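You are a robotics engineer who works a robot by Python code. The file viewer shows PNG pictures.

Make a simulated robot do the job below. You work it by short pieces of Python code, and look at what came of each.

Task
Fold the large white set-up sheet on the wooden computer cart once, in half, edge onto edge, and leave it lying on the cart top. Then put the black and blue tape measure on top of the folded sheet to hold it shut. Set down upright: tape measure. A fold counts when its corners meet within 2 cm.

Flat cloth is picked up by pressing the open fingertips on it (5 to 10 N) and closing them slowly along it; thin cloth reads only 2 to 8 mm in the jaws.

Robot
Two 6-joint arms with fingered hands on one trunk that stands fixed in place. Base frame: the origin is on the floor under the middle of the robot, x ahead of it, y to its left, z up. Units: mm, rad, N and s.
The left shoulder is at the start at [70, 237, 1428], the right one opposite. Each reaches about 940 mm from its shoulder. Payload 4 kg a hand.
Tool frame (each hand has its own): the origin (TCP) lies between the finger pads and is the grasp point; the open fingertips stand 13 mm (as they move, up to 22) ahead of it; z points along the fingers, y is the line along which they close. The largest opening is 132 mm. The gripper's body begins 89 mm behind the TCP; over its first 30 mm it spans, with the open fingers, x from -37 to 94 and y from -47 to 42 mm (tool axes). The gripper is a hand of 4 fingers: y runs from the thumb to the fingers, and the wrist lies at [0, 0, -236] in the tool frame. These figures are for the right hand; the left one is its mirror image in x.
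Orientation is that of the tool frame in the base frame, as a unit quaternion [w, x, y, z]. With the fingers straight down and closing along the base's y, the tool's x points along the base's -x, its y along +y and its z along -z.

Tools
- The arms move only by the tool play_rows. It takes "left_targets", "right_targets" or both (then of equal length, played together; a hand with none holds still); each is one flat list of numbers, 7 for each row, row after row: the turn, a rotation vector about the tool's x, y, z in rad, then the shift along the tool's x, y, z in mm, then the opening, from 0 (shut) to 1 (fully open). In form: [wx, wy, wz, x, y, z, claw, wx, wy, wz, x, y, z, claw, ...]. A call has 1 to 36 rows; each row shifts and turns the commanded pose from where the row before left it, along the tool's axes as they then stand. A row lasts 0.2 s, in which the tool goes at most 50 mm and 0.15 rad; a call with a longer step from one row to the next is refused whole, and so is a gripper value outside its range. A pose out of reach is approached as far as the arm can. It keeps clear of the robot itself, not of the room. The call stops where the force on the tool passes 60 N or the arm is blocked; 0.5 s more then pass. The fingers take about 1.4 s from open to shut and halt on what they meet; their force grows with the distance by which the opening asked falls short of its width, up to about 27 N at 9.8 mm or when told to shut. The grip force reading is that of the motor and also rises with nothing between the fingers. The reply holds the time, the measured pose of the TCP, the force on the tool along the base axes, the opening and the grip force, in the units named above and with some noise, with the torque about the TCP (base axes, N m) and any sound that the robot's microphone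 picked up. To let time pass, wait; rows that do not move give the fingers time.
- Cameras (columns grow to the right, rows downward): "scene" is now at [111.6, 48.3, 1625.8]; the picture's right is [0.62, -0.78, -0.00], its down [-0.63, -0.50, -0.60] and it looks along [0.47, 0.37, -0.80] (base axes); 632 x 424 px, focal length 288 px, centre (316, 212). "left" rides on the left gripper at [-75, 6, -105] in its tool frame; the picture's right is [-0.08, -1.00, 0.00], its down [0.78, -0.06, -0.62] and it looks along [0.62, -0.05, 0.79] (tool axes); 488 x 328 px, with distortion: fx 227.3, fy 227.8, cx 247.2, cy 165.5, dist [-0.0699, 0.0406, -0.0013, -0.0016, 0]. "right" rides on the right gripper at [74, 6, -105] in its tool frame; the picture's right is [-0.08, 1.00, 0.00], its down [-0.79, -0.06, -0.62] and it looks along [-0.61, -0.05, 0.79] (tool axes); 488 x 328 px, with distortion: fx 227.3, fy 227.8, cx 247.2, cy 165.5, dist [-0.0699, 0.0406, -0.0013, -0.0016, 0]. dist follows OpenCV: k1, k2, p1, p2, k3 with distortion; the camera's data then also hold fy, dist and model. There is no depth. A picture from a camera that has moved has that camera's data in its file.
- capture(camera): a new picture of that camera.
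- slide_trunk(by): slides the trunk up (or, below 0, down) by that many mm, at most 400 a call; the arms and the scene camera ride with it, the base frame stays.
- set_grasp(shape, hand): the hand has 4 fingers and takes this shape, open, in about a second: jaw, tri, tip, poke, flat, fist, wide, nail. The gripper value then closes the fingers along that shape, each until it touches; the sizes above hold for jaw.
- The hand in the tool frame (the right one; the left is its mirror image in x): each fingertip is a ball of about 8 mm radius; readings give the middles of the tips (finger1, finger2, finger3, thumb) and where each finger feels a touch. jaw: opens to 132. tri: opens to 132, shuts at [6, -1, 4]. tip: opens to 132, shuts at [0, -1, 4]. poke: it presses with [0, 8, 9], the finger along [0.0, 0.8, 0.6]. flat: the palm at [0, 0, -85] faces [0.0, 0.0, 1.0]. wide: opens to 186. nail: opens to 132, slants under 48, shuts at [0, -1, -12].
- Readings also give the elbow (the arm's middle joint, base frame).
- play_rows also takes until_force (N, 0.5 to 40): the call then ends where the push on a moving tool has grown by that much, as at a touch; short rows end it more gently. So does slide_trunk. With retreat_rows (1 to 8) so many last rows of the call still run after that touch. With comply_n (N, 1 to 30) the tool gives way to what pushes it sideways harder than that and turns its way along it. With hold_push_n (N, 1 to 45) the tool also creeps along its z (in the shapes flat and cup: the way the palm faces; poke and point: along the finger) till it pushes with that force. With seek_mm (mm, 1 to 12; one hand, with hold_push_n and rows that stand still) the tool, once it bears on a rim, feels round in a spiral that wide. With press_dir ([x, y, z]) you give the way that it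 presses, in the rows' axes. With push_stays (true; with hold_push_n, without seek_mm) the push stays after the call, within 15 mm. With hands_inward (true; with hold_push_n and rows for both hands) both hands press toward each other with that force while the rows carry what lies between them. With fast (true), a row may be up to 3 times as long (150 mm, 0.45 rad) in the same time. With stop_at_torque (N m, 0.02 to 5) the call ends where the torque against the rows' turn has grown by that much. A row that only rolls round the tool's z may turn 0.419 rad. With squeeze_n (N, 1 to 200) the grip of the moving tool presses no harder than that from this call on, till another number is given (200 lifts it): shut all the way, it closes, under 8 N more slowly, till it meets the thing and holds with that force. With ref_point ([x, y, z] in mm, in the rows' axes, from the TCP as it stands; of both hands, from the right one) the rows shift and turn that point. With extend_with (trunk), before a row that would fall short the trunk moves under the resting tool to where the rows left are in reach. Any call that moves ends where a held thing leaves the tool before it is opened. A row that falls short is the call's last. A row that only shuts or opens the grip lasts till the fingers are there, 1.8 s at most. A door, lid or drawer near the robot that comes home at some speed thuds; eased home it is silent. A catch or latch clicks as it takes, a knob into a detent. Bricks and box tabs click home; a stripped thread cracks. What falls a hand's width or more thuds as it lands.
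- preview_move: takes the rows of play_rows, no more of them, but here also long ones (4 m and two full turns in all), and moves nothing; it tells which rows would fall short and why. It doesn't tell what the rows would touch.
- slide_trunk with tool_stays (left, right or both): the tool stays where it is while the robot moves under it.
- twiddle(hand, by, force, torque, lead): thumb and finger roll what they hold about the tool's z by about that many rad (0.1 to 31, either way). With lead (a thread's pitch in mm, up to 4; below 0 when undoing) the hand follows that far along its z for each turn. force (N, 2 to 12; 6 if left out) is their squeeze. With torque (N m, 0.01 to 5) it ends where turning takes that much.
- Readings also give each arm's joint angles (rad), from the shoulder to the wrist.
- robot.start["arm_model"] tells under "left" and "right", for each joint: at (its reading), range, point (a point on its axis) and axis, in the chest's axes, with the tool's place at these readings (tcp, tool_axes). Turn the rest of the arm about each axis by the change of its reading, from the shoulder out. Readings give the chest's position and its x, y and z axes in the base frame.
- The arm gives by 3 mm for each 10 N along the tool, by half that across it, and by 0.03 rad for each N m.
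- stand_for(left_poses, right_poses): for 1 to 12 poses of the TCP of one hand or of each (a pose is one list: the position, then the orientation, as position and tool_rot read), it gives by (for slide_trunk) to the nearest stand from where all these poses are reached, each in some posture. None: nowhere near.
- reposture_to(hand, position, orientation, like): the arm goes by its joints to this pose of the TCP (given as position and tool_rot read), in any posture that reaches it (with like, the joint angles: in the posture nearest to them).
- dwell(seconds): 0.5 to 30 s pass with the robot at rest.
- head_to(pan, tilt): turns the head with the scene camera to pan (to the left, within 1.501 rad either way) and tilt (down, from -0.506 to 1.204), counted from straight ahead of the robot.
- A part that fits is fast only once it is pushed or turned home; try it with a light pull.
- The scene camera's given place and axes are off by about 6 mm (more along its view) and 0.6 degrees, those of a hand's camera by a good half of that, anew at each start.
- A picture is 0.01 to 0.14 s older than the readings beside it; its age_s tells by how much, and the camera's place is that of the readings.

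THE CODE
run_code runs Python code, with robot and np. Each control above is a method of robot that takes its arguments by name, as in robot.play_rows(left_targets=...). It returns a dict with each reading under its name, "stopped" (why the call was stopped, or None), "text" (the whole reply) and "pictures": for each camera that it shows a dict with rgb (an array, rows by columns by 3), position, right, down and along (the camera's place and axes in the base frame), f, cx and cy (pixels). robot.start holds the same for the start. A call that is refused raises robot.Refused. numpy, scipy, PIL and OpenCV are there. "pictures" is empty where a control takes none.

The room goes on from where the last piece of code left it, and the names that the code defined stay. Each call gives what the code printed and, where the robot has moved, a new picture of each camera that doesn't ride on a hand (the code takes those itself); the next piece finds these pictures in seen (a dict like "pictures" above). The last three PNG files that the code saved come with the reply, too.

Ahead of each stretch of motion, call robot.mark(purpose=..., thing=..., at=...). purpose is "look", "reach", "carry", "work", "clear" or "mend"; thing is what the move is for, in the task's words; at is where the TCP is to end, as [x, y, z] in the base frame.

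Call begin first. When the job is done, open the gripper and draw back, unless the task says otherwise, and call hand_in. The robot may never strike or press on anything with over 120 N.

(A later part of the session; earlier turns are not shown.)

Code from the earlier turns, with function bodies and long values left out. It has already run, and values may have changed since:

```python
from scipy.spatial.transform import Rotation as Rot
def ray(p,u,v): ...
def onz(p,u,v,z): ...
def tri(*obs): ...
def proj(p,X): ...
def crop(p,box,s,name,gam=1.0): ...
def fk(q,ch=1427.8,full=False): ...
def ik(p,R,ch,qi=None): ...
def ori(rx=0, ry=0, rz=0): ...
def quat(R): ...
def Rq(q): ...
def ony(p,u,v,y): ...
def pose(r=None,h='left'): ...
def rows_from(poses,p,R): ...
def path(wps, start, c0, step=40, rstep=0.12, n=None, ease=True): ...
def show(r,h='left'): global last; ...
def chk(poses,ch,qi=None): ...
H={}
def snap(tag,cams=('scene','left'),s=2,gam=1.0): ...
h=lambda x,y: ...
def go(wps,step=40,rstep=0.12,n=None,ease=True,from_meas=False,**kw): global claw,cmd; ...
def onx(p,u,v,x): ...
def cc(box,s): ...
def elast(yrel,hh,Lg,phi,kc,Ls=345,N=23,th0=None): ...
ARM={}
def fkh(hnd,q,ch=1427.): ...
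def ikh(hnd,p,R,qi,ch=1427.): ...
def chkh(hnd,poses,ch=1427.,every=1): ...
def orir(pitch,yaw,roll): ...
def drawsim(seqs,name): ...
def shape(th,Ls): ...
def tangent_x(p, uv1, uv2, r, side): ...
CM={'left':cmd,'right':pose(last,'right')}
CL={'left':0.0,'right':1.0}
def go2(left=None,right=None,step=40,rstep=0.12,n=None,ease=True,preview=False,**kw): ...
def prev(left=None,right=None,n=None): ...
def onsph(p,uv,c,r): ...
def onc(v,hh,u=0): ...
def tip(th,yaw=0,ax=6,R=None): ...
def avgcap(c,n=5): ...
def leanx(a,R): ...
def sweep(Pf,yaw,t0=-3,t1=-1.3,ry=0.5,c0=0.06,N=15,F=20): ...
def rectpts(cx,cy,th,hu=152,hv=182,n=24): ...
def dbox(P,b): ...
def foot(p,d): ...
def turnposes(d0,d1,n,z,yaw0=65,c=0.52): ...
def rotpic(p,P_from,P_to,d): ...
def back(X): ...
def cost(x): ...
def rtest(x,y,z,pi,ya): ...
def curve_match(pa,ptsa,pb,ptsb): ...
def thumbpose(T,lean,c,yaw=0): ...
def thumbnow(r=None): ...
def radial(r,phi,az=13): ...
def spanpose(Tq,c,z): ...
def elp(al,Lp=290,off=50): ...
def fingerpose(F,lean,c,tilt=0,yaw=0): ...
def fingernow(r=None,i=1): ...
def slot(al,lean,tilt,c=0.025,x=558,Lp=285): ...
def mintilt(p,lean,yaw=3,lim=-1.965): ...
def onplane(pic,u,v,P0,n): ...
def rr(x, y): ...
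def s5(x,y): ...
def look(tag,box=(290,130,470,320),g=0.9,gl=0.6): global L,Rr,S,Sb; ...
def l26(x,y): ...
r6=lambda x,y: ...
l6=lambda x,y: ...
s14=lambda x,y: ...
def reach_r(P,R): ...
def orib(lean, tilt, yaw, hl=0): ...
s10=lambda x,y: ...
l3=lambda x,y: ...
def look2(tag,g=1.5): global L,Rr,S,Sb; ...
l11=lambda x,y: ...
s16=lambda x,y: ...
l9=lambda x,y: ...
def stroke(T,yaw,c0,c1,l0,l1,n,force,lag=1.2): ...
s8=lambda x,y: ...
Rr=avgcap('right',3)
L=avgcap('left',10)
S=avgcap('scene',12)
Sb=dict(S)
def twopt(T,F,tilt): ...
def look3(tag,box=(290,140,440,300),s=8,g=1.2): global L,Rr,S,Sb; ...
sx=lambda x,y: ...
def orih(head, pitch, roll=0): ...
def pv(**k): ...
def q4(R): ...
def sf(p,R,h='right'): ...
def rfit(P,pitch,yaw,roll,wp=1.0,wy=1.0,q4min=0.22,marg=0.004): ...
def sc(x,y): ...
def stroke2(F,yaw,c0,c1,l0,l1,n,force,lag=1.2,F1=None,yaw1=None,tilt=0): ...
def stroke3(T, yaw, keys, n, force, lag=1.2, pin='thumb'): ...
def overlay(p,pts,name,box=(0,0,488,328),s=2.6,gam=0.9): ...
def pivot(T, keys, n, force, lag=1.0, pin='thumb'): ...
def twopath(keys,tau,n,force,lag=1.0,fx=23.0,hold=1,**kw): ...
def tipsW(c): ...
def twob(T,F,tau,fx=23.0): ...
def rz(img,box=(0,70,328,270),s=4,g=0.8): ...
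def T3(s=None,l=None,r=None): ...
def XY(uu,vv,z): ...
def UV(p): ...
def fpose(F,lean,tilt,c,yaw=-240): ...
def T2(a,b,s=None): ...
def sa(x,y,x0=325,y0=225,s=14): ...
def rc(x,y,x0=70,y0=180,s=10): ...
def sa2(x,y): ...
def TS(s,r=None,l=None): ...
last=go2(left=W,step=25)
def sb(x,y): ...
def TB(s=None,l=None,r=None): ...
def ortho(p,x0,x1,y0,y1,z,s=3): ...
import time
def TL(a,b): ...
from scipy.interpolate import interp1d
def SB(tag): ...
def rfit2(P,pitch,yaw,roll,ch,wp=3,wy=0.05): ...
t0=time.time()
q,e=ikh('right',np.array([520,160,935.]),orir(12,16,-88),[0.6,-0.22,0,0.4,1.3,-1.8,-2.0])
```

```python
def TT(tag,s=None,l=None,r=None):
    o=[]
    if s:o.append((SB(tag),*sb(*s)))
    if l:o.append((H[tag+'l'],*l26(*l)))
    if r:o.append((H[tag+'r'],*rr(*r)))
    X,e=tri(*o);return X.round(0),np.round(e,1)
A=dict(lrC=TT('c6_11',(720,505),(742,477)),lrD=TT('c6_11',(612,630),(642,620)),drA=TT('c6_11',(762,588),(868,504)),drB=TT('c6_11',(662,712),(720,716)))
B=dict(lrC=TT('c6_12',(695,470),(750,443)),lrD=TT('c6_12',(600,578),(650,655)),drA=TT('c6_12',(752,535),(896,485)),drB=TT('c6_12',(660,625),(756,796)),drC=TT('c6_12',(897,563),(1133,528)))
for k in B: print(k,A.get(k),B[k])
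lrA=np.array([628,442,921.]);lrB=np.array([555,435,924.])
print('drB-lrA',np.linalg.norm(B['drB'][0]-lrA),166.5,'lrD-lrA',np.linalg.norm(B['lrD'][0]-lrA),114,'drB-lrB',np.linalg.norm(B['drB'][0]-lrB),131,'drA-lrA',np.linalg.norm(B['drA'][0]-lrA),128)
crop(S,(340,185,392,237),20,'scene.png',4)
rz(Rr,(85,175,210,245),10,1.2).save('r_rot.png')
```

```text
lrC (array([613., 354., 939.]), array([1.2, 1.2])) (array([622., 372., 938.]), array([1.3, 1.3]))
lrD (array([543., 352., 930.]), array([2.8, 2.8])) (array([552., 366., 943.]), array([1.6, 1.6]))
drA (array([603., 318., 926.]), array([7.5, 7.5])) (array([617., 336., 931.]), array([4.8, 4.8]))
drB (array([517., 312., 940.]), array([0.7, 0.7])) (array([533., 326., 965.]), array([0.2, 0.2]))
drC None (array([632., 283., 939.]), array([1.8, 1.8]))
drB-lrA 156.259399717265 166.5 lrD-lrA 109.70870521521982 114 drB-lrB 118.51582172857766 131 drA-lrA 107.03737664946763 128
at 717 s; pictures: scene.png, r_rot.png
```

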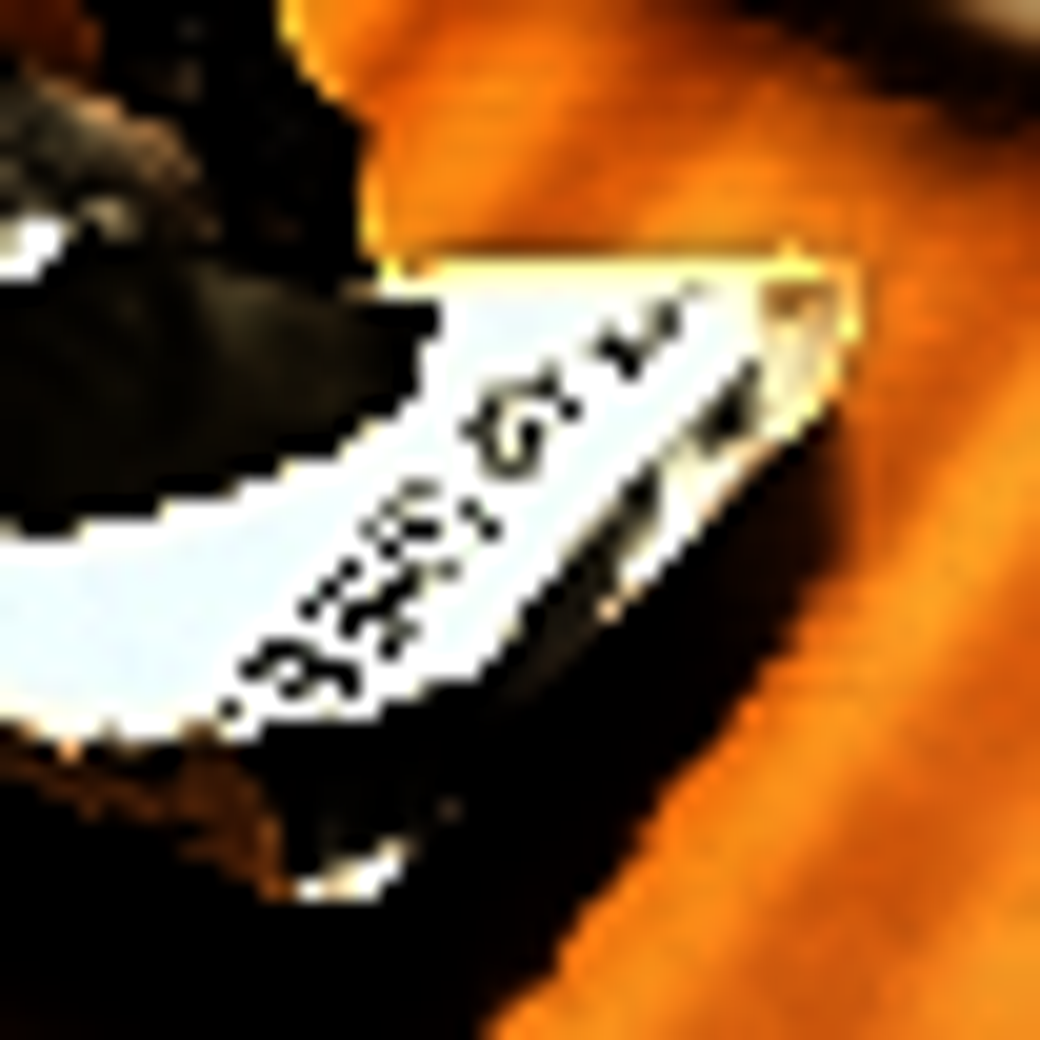

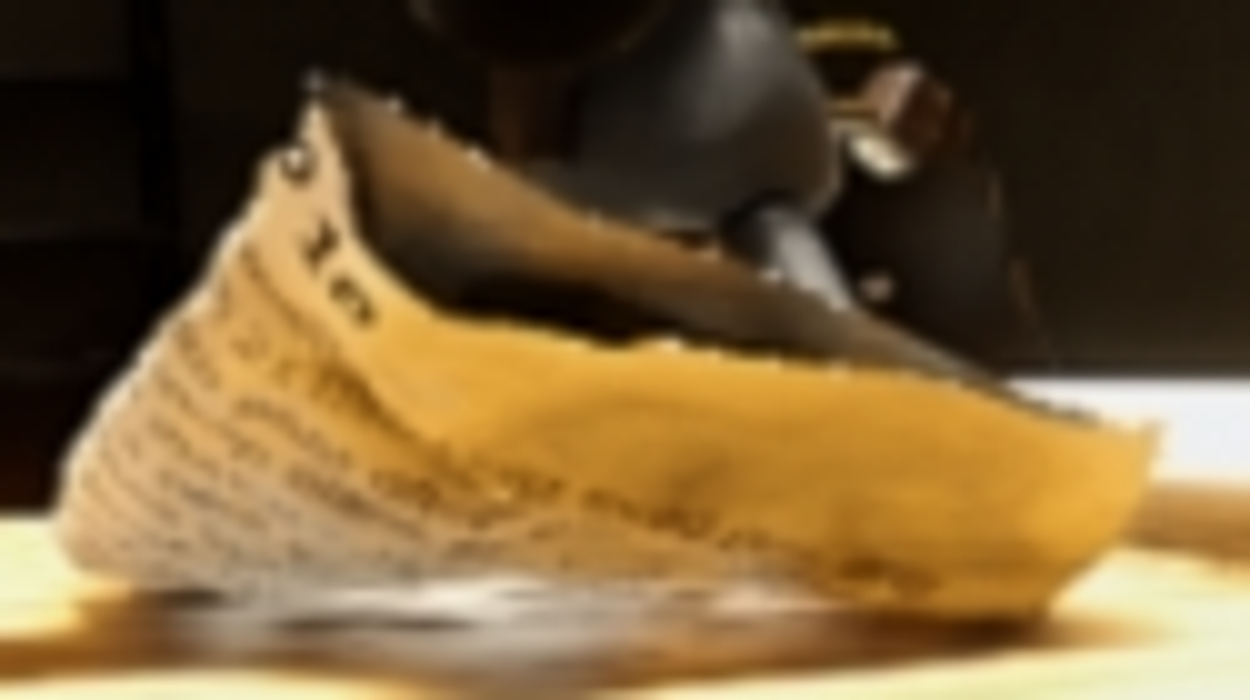

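```python
CM['left']=pose(last,'left');p,R=CM['left']
robot.mark(purpose="clear",thing="set-up sheet",at=[605,370,1060])
wp=[(p+[5,0,55],R,CL['left']),(np.array([605,370,1060.]),orib(0,14,6),0.85)]
r=go2(left=wp,n=9)
if r['stopped']:
    r=go2(left=wp[1:],n=6)
look3('c6_14',box=(250,130,400,290))
```

```text
t 719.3 stopped None
  position [604.3, 371.7, 1050.8]
  tool_rot [0.119, -0.054, 0.991, -0.007]
  wrist_force [-0.8, -0.3, 0.2]
  wrist_torque [0.01, -0.02, 0.0]
  finger_gap 159.7
  grip_force 0.1
  fingertips [[-23.2, 86.2, -1.9], [-0.2, 87.0, -3.0], [23.0, 86.6, -2.9], [-0.3, -88.9, -5.2]]
  joint angles [0.431, 0.384, 0.0, 1.662, 0.391, -1.847, 1.714]
  chest [0.1, 0.7, 1426.7]
  > left joints allow a turn about the tool's z of: [4.712, -1.222]
at 719 s; pictures: scene, scene.png, left.png, r_rot.png
```

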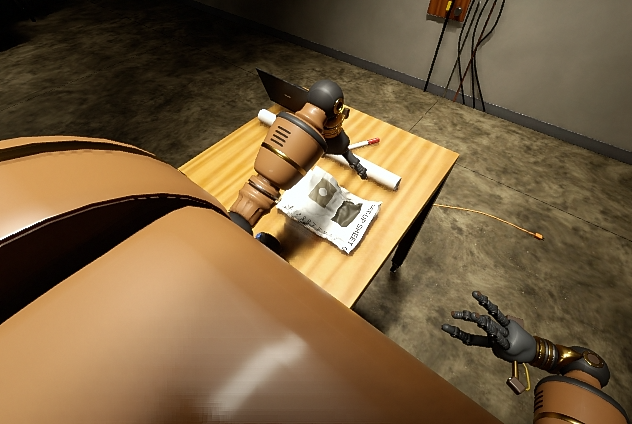

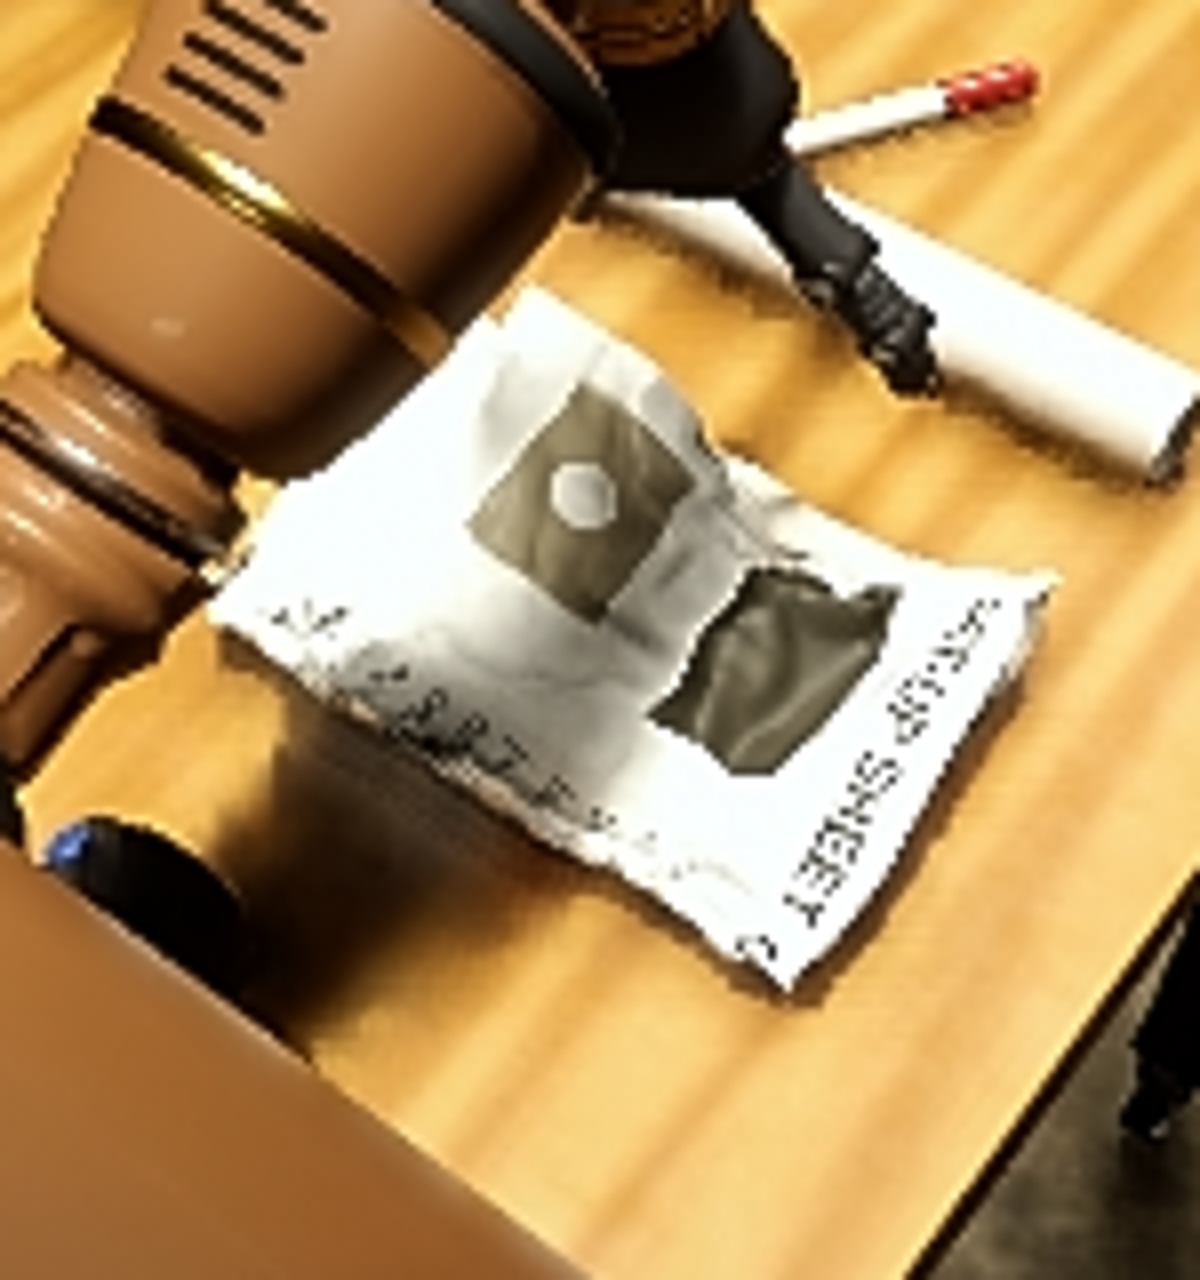

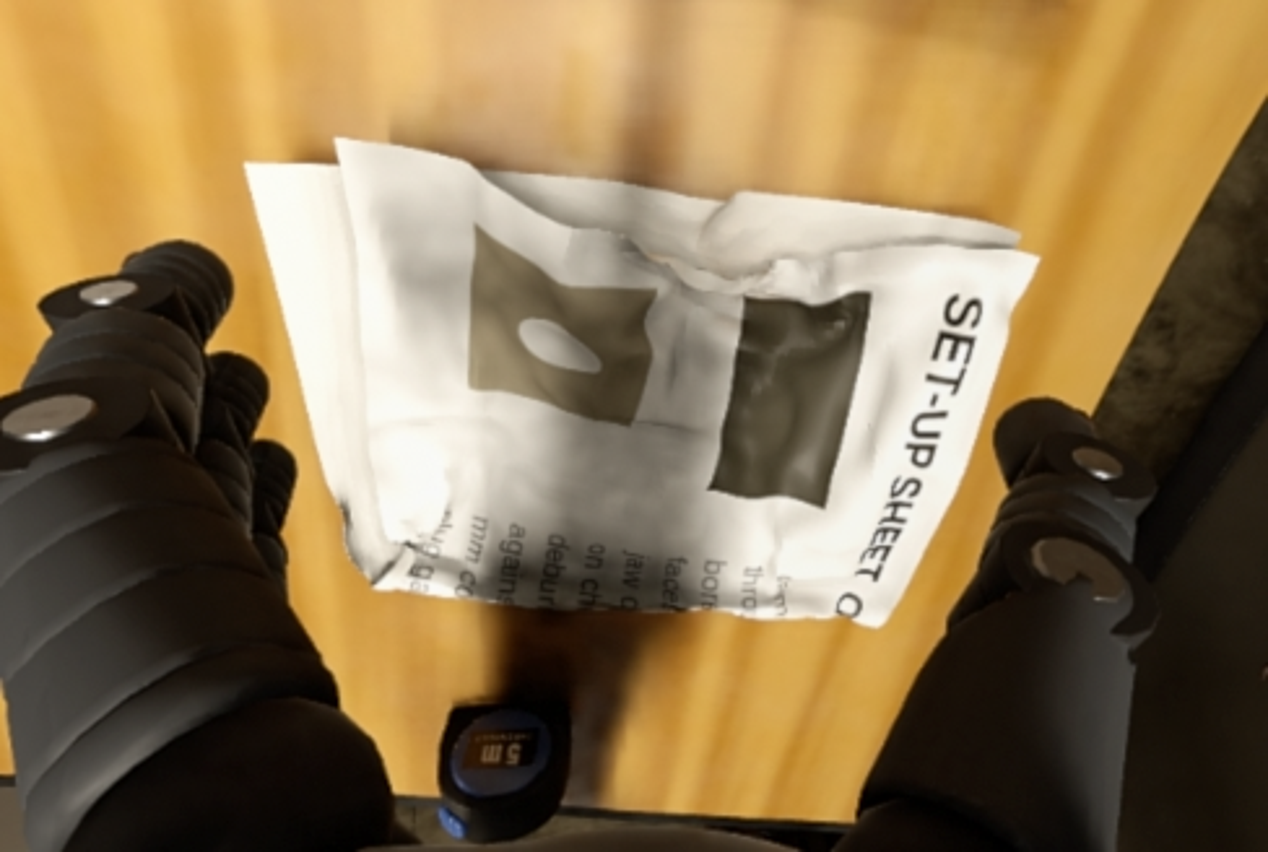

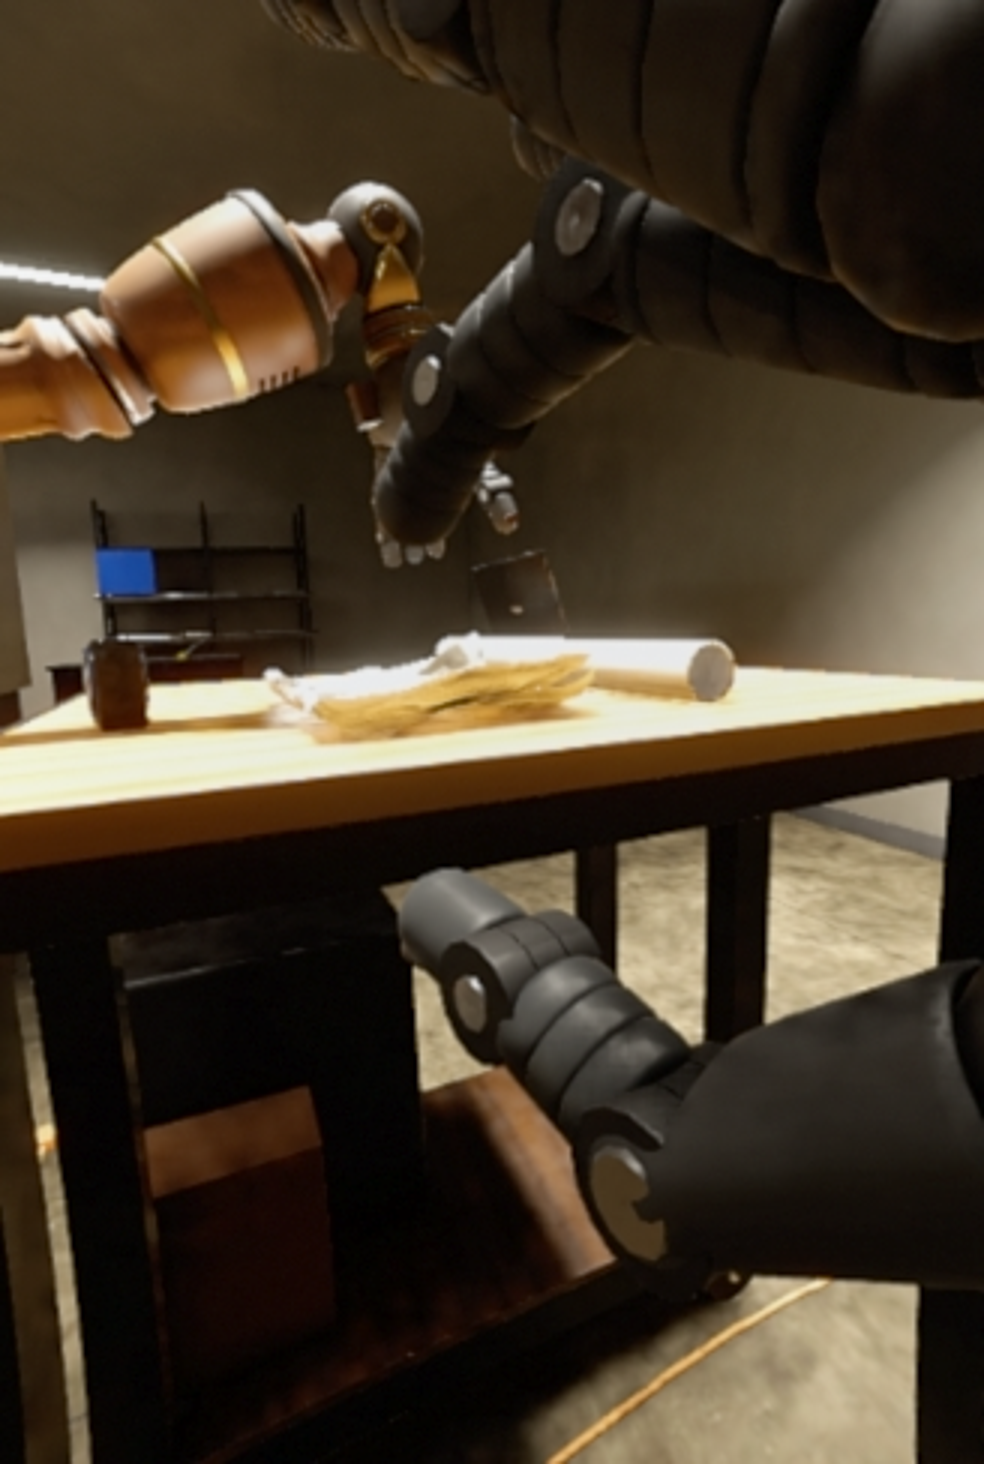

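```python
print('apex',TB(s=(788,992),l=(878,629)),TB(s=(788,992),r=(312,708)))
print('tip',TB(s=(208,612),l=(372,588)))
print('Anear',TB(l=(1040,257),r=(586,655)),'Bnear',TB(l=(1020,236),r=(594,671)))
print('Afar',TB(s=(528,285),l=(336,138)),'Bfar',TB(s=(487,312),l=(245,163)))
for nm,(s,l) in dict(f=((553,782),(680,558)),j=((515,755),(634,553)),o=((480,722),(597,548)),d=((437,697),(555,537))).items(): print(nm,TB(s=s,l=l))
# fold silhouette from the scene camera and the left camera
es=np.array([(240,635),(330,700),(440,765),(520,815),(600,865),(680,905),(740,955)],float)
for l in [(470,600),(550,607),(600,610),(650,613),(700,613),(760,620)]:
    best=None
    for t in np.linspace(0,len(es)-1,60):
        b=interp1d(np.arange(len(es)),es,axis=0)(t)
        X,e=tri((L,*l26(*l)),(Sb,*sb(*b)))
        if best is None or sum(e)<best[0]: best=(sum(e),X)
    print(l,best[1].round(0),round(best[0],1),[onz(L,*l26(*l),z).round(0)[:2].tolist() for z in (925,935,945)])
rz(Rr,(80,205,140,255),20,1.6).save('r_rot.png')
crop(S,(270,195,360,260),14,'scene.png',1.2)
print(ARM['left']['rng'])
```

```text
apex (array([453., 211., 936.]), array([1.2, 1.2])) (array([451., 211., 940.]), array([0.3, 0.3]))
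tip (array([447., 472., 941.]), array([2.2, 2.2]))
Anear (array([648., 231., 961.]), array([2.6, 2.6])) Bnear (array([654., 232., 949.]), array([1.7, 1.7]))
Afar (array([643., 473., 962.]), array([2., 2.])) Bfar (array([631., 496., 951.]), array([8.5, 8.5]))
f (array([477., 327., 928.]), array([3.9, 3.9]))
j (array([477., 348., 927.]), array([1.4, 1.4]))
o (array([479., 366., 929.]), array([1.1, 1.1]))
d (array([480., 388., 925.]), array([1.3, 1.3]))
(470, 600) [447. 424. 940.] 1.9 [[434.0, 425.0], [443.0, 424.0], [452.0, 422.0]]
(550, 607) [448. 385. 940.] 1.4 [[435.0, 384.0], [444.0, 384.0], [453.0, 384.0]]
(600, 610) [450. 360. 939.] 1.5 [[437.0, 358.0], [446.0, 359.0], [455.0, 360.0]]
(650, 613) [451. 335. 939.] 1.3 [[439.0, 331.0], [448.0, 333.0], [456.0, 335.0]]
(700, 613) [453. 308. 936.] 0.6 [[443.0, 304.0], [451.0, 308.0], [460.0, 311.0]]
(760, 620) [454. 277. 939.] 0.5 [[442.0, 270.0], [451.0, 275.0], [459.0, 280.0]]
[[-1.15  2.97]
 [-0.4   2.57]
 [ 0.    0.  ]
 [ 0.03  2.51]
 [-2.86  2.86]
 [-2.01  2.01]
 [-3.    3.  ]]
at 719 s; pictures: r_rot.png, scene.png
```

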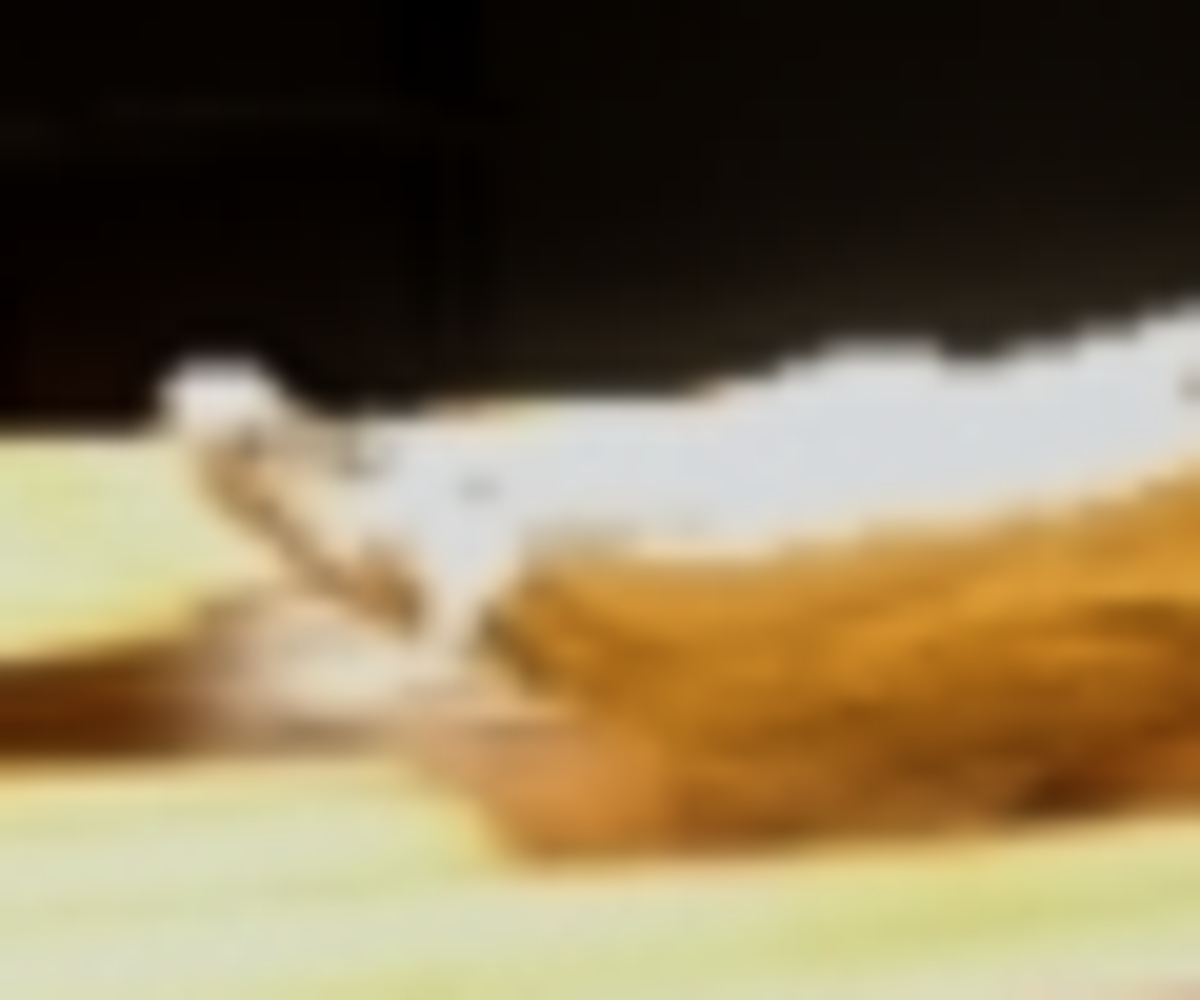

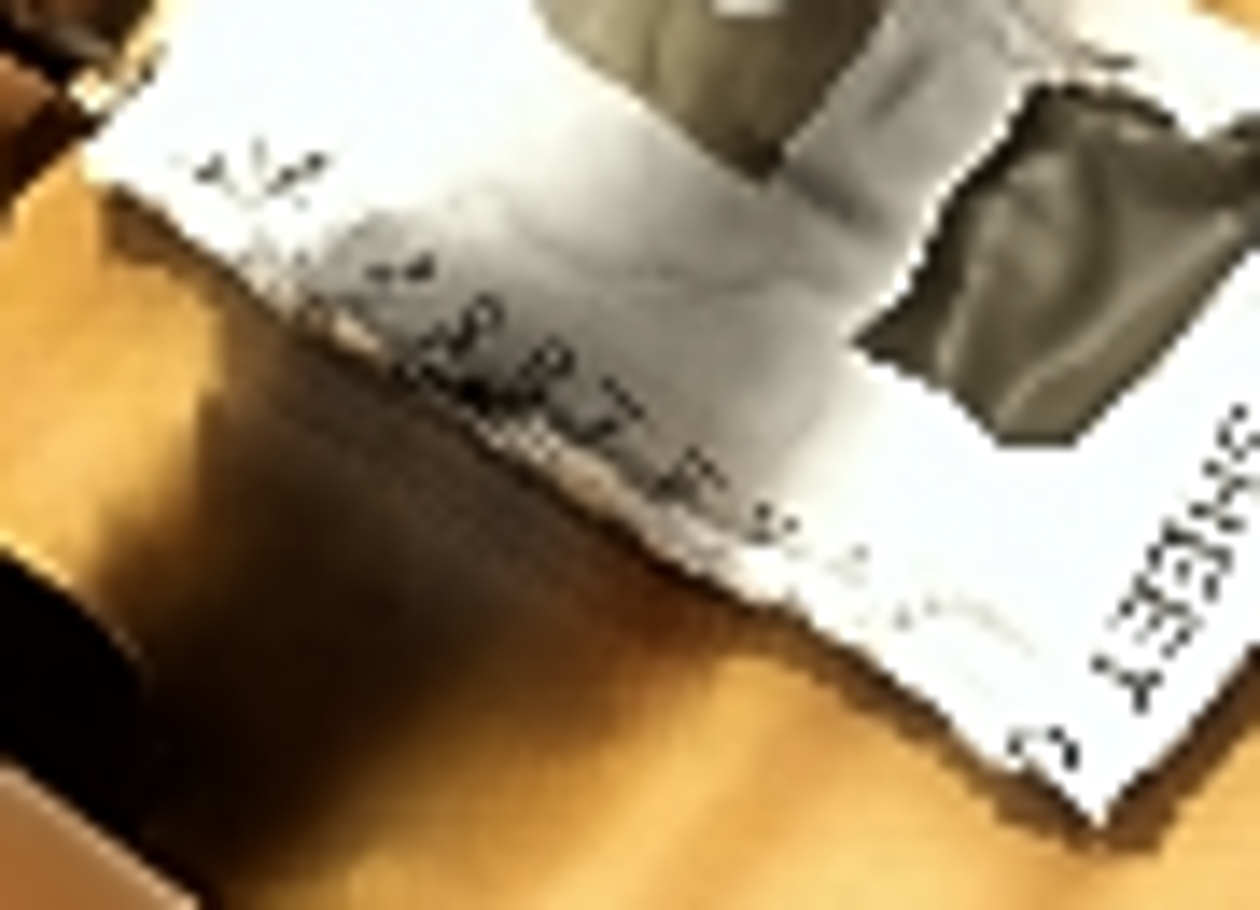

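```python
Rz=lambda a:Rot.from_euler('z',a,degrees=True).as_matrix()
q=np.array([0.1,0.4,0,1.8,0.4,-1.85,0.0])
yp=335
tests=[('K1',*twob((430,yp,924),(490,yp,924.5),0,0)[:2]),('K3',*twob((468,yp,925),(484,yp,936),0,0)[:2])]
tests+=[('u1',np.array([480,340,990.]),orib(0,45,-90)),('u2',np.array([495,360,1080.]),orib(0,55,-90)),('u3',np.array([515,385,1180.]),orib(0,62,-90))]
for a in (60,120,165,180): tests.append((f'roll{a}',np.array([515,395,1180.]),orib(0,62,-90)@Rz(a)))
tests+=[('d1',np.array([480,400,1060.]),orib(0,60,-90)@Rz(175)),('d2',np.array([470,400,975.]),orib(0,55,-90)@Rz(175))]
for nm,p,R in tests:
    q,e=ikh('left',p,R,q);print(nm,q.round(2),round(e,1))
```

```text
K1 [ 0.05  0.33  0.    1.84  0.35 -1.84  0.09] 0.0
K3 [-0.35  0.45  0.    2.06  0.27 -1.02  0.25] 0.0
u1 [-0.39  0.58  0.    2.18  0.26 -0.96  0.4 ] 0.0
u2 [-0.47  0.98  0.    2.32  0.16 -0.83  0.86] 0.0
u3 [-0.52  1.57  0.    2.41 -0.05 -0.89  1.6 ] 17.4
roll60 [-0.52  1.57  0.    2.39 -0.05 -0.9   0.56] 22.5
roll120 [-0.52  1.57  0.    2.39 -0.05 -0.9  -0.49] 22.5
roll165 [-0.52  1.57  0.    2.39 -0.05 -0.9  -1.28] 22.5
roll180 [-0.53  1.57  0.    2.39 -0.05 -0.89 -1.54] 22.5
d1 [-0.72  1.26  0.    2.24 -0.31 -0.63 -1.55] 0.0
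d2 [-0.58  0.82  0.    2.07  0.05 -0.52 -2.28] 0.0
at 719 s; pictures: none, as the robot has not moved
```

```python
q=np.array([-0.35,0.45,0,2.06,0.27,-1.02,0.25])
tests=[('u1',np.array([488,335,990.]),orib(0,45,-90)),('u2',np.array([510,340,1070.]),orib(0,60,-90)),('u3',np.array([530,350,1140.]),orib(0,74,-90))]
for a in (60,120,165,180): tests.append((f'roll{a}',np.array([530,350+a/180*30,1145.]),orib(0,74,-90)@Rz(a)))
tests+=[('d1',np.array([495,390,1060.]),orib(0,66,-90)@Rz(180)),('d2',np.array([478,395,975.]),orib(0,58,-90)@Rz(180))]
for nm,p,R in tests:
    q,e=ikh('left',p,R,q);print(nm,q.round(2),round(e,1))
```

```text
u1 [-0.36  0.54  0.    2.17  0.26 -0.99  0.36] 0.0
u2 [-0.41  0.69  0.    2.27  0.1  -0.79  0.62] 0.0
u3 [-0.44  0.84  0.    2.31 -0.2  -0.64  0.99] 0.0
roll60 [-0.46  0.94  0.    2.3  -0.25 -0.64  0.08] 0.0
roll120 [-0.49  1.02  0.    2.29 -0.31 -0.63 -0.83] 0.0
roll165 [-0.52  1.09  0.    2.28 -0.36 -0.63 -1.51] 0.0
roll180 [-0.53  1.11  0.    2.28 -0.38 -0.63 -1.73] 0.0
d1 [-0.61  0.98  0.    2.19 -0.31 -0.54 -1.9 ] 0.0
d2 [-0.56  0.76  0.    2.04  0.   -0.47 -2.39] 0.0
at 719 s; pictures: none, as the robot has not moved
```

```python
CM['left']=pose(last,'left')
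K0=twob((424,yp,962),(492,yp,966),0,0)
K1=twob((430,yp,925),(490,yp,925),0,0)
w1=(np.array([520,350,1025.]),orib(0,12,-50),0.5)
PP=go2(left=[w1,K0,K1],n=16,preview=True)
robot.mark(purpose="reach",thing="set-up sheet",at=[float(v) for v in K1[0]])
r=go2(left=[w1,K0],n=15)
print(thumbnow(),[fingernow(i=i).round(0) for i in range(3)])
look3('c6_15',box=(250,130,400,290))
```

```text
16 rows every row is in reach
left fingertips at the last pose, as now bent (base frame): [[547.0, 311.0, 933.0], [548.0, 334.0, 934.0], [548.0, 357.0, 934.0], [372.0, 334.0, 933.0]]
t 722.8 stopped None
  position [458.4, 333.8, 969.3]
  tool_rot [0.025, 0.707, 0.707, 0.026]
  wrist_force [-0.7, -1.1, 0.0]
  wrist_torque [0.01, -0.03, 0.01]
  finger_gap 51.9
  grip_force 0.1
  fingertips [[-22.7, 34.5, 4.7], [0.5, 33.7, 5.2], [22.8, 35.3, 5.2], [0.2, -35.3, 4.1]]
  joint angles [0.051, 0.387, 0.0, 1.955, 0.408, -1.904, 0.15]
  chest [0.2, 0.7, 1426.7]
  > left joints allow a turn about the tool's z of: [3.142, -2.793]
[423.49 334.01 962.67] [array([493., 311., 967.]), array([492., 334., 967.]), array([494., 357., 967.])]
at 723 s; pictures: scene, scene.png, left.png, r_rot.png
```

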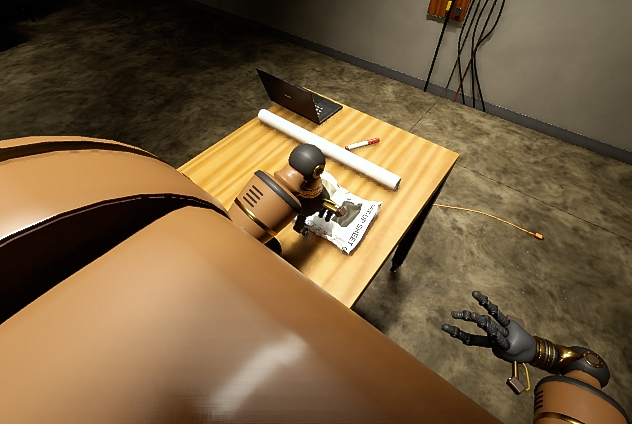

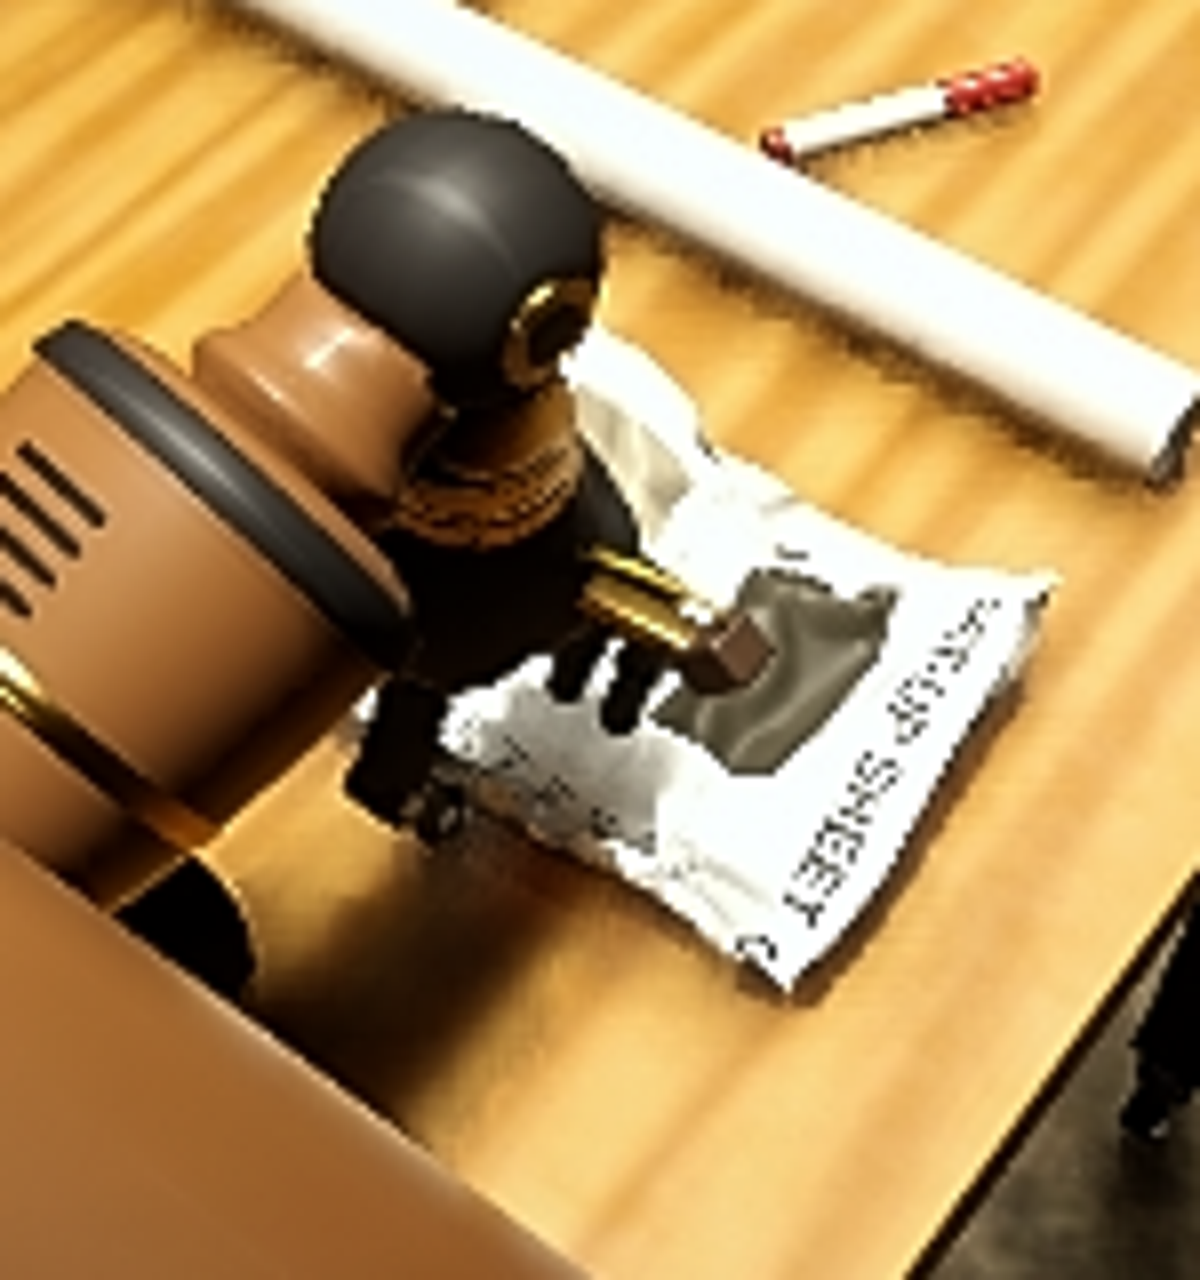

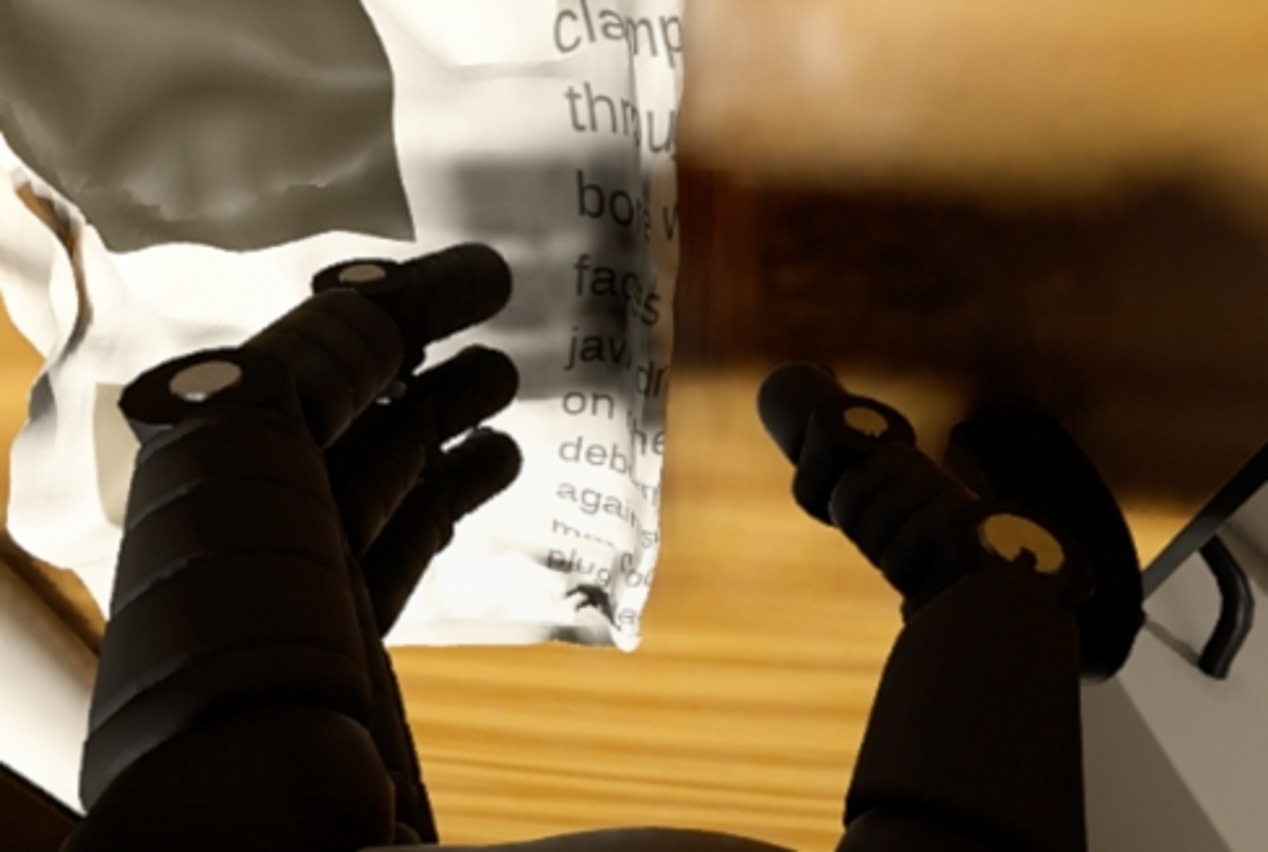

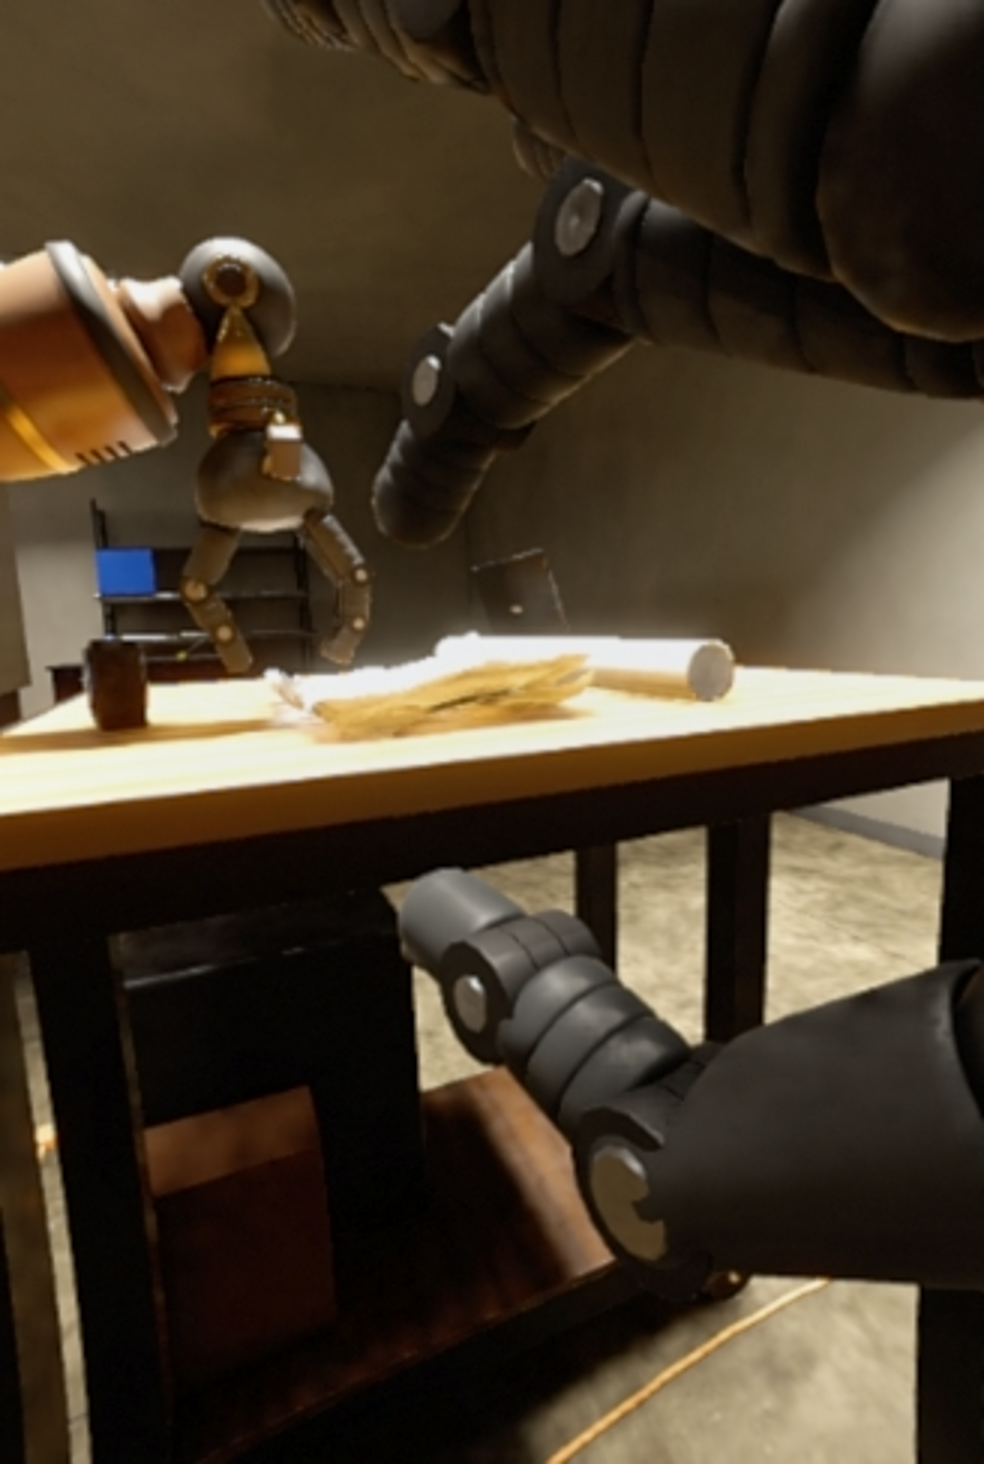

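```python
robot.mark(purpose="reach",thing="set-up sheet",at=[476,335,930])
K1=twob((429,yp,925),(491,yp,925),0,0)
K2=twob((457,yp,924),(491,yp,925),0,0)
PP=path([K1],CM['left'],CL['left'],n=5)+path([K2],K1[:2],K1[2],n=5)+[K2]
r=robot.play_rows(left_targets=rows_from(PP,*CM['left']));show(r)
CM['left']=K2[:2] if not r['stopped'] else pose(r,'left');CL['left']=K2[2]
print(thumbnow(),[fingernow(i=i).round(0) for i in range(3)])
look3('c6_16',box=(250,130,400,290))
rz(Rr,(50,180,200,260),8,1.0).save('r_rot.png')
```

```text
t 725.5 stopped None
  position [474.9, 333.4, 928.3]
  tool_rot [0.02, 0.706, 0.707, 0.022]
  wrist_force [-0.2, 0.0, 1.1]
  wrist_torque [0.01, -0.01, -0.04]
  finger_gap 17.6
  grip_force 10.9
  fingertips [[-23.1, 12.7, 3.2], [0.0, 11.6, 2.7], [23.2, 12.1, 2.1], [0.0, -10.3, 0.2]]
  joint angles [0.073, 0.323, 0.0, 1.817, 0.332, -1.817, 0.08]
  chest [0.5, 0.7, 1426.6]
  > left joints allow a turn about the tool's z of: [2.967, -2.793]
[464.63 333.39 927.49] [array([488., 310., 926.]), array([487., 333., 926.]), array([487., 357., 927.])]
at 727 s; pictures: scene, scene.png, left.png, r_rot.png
```

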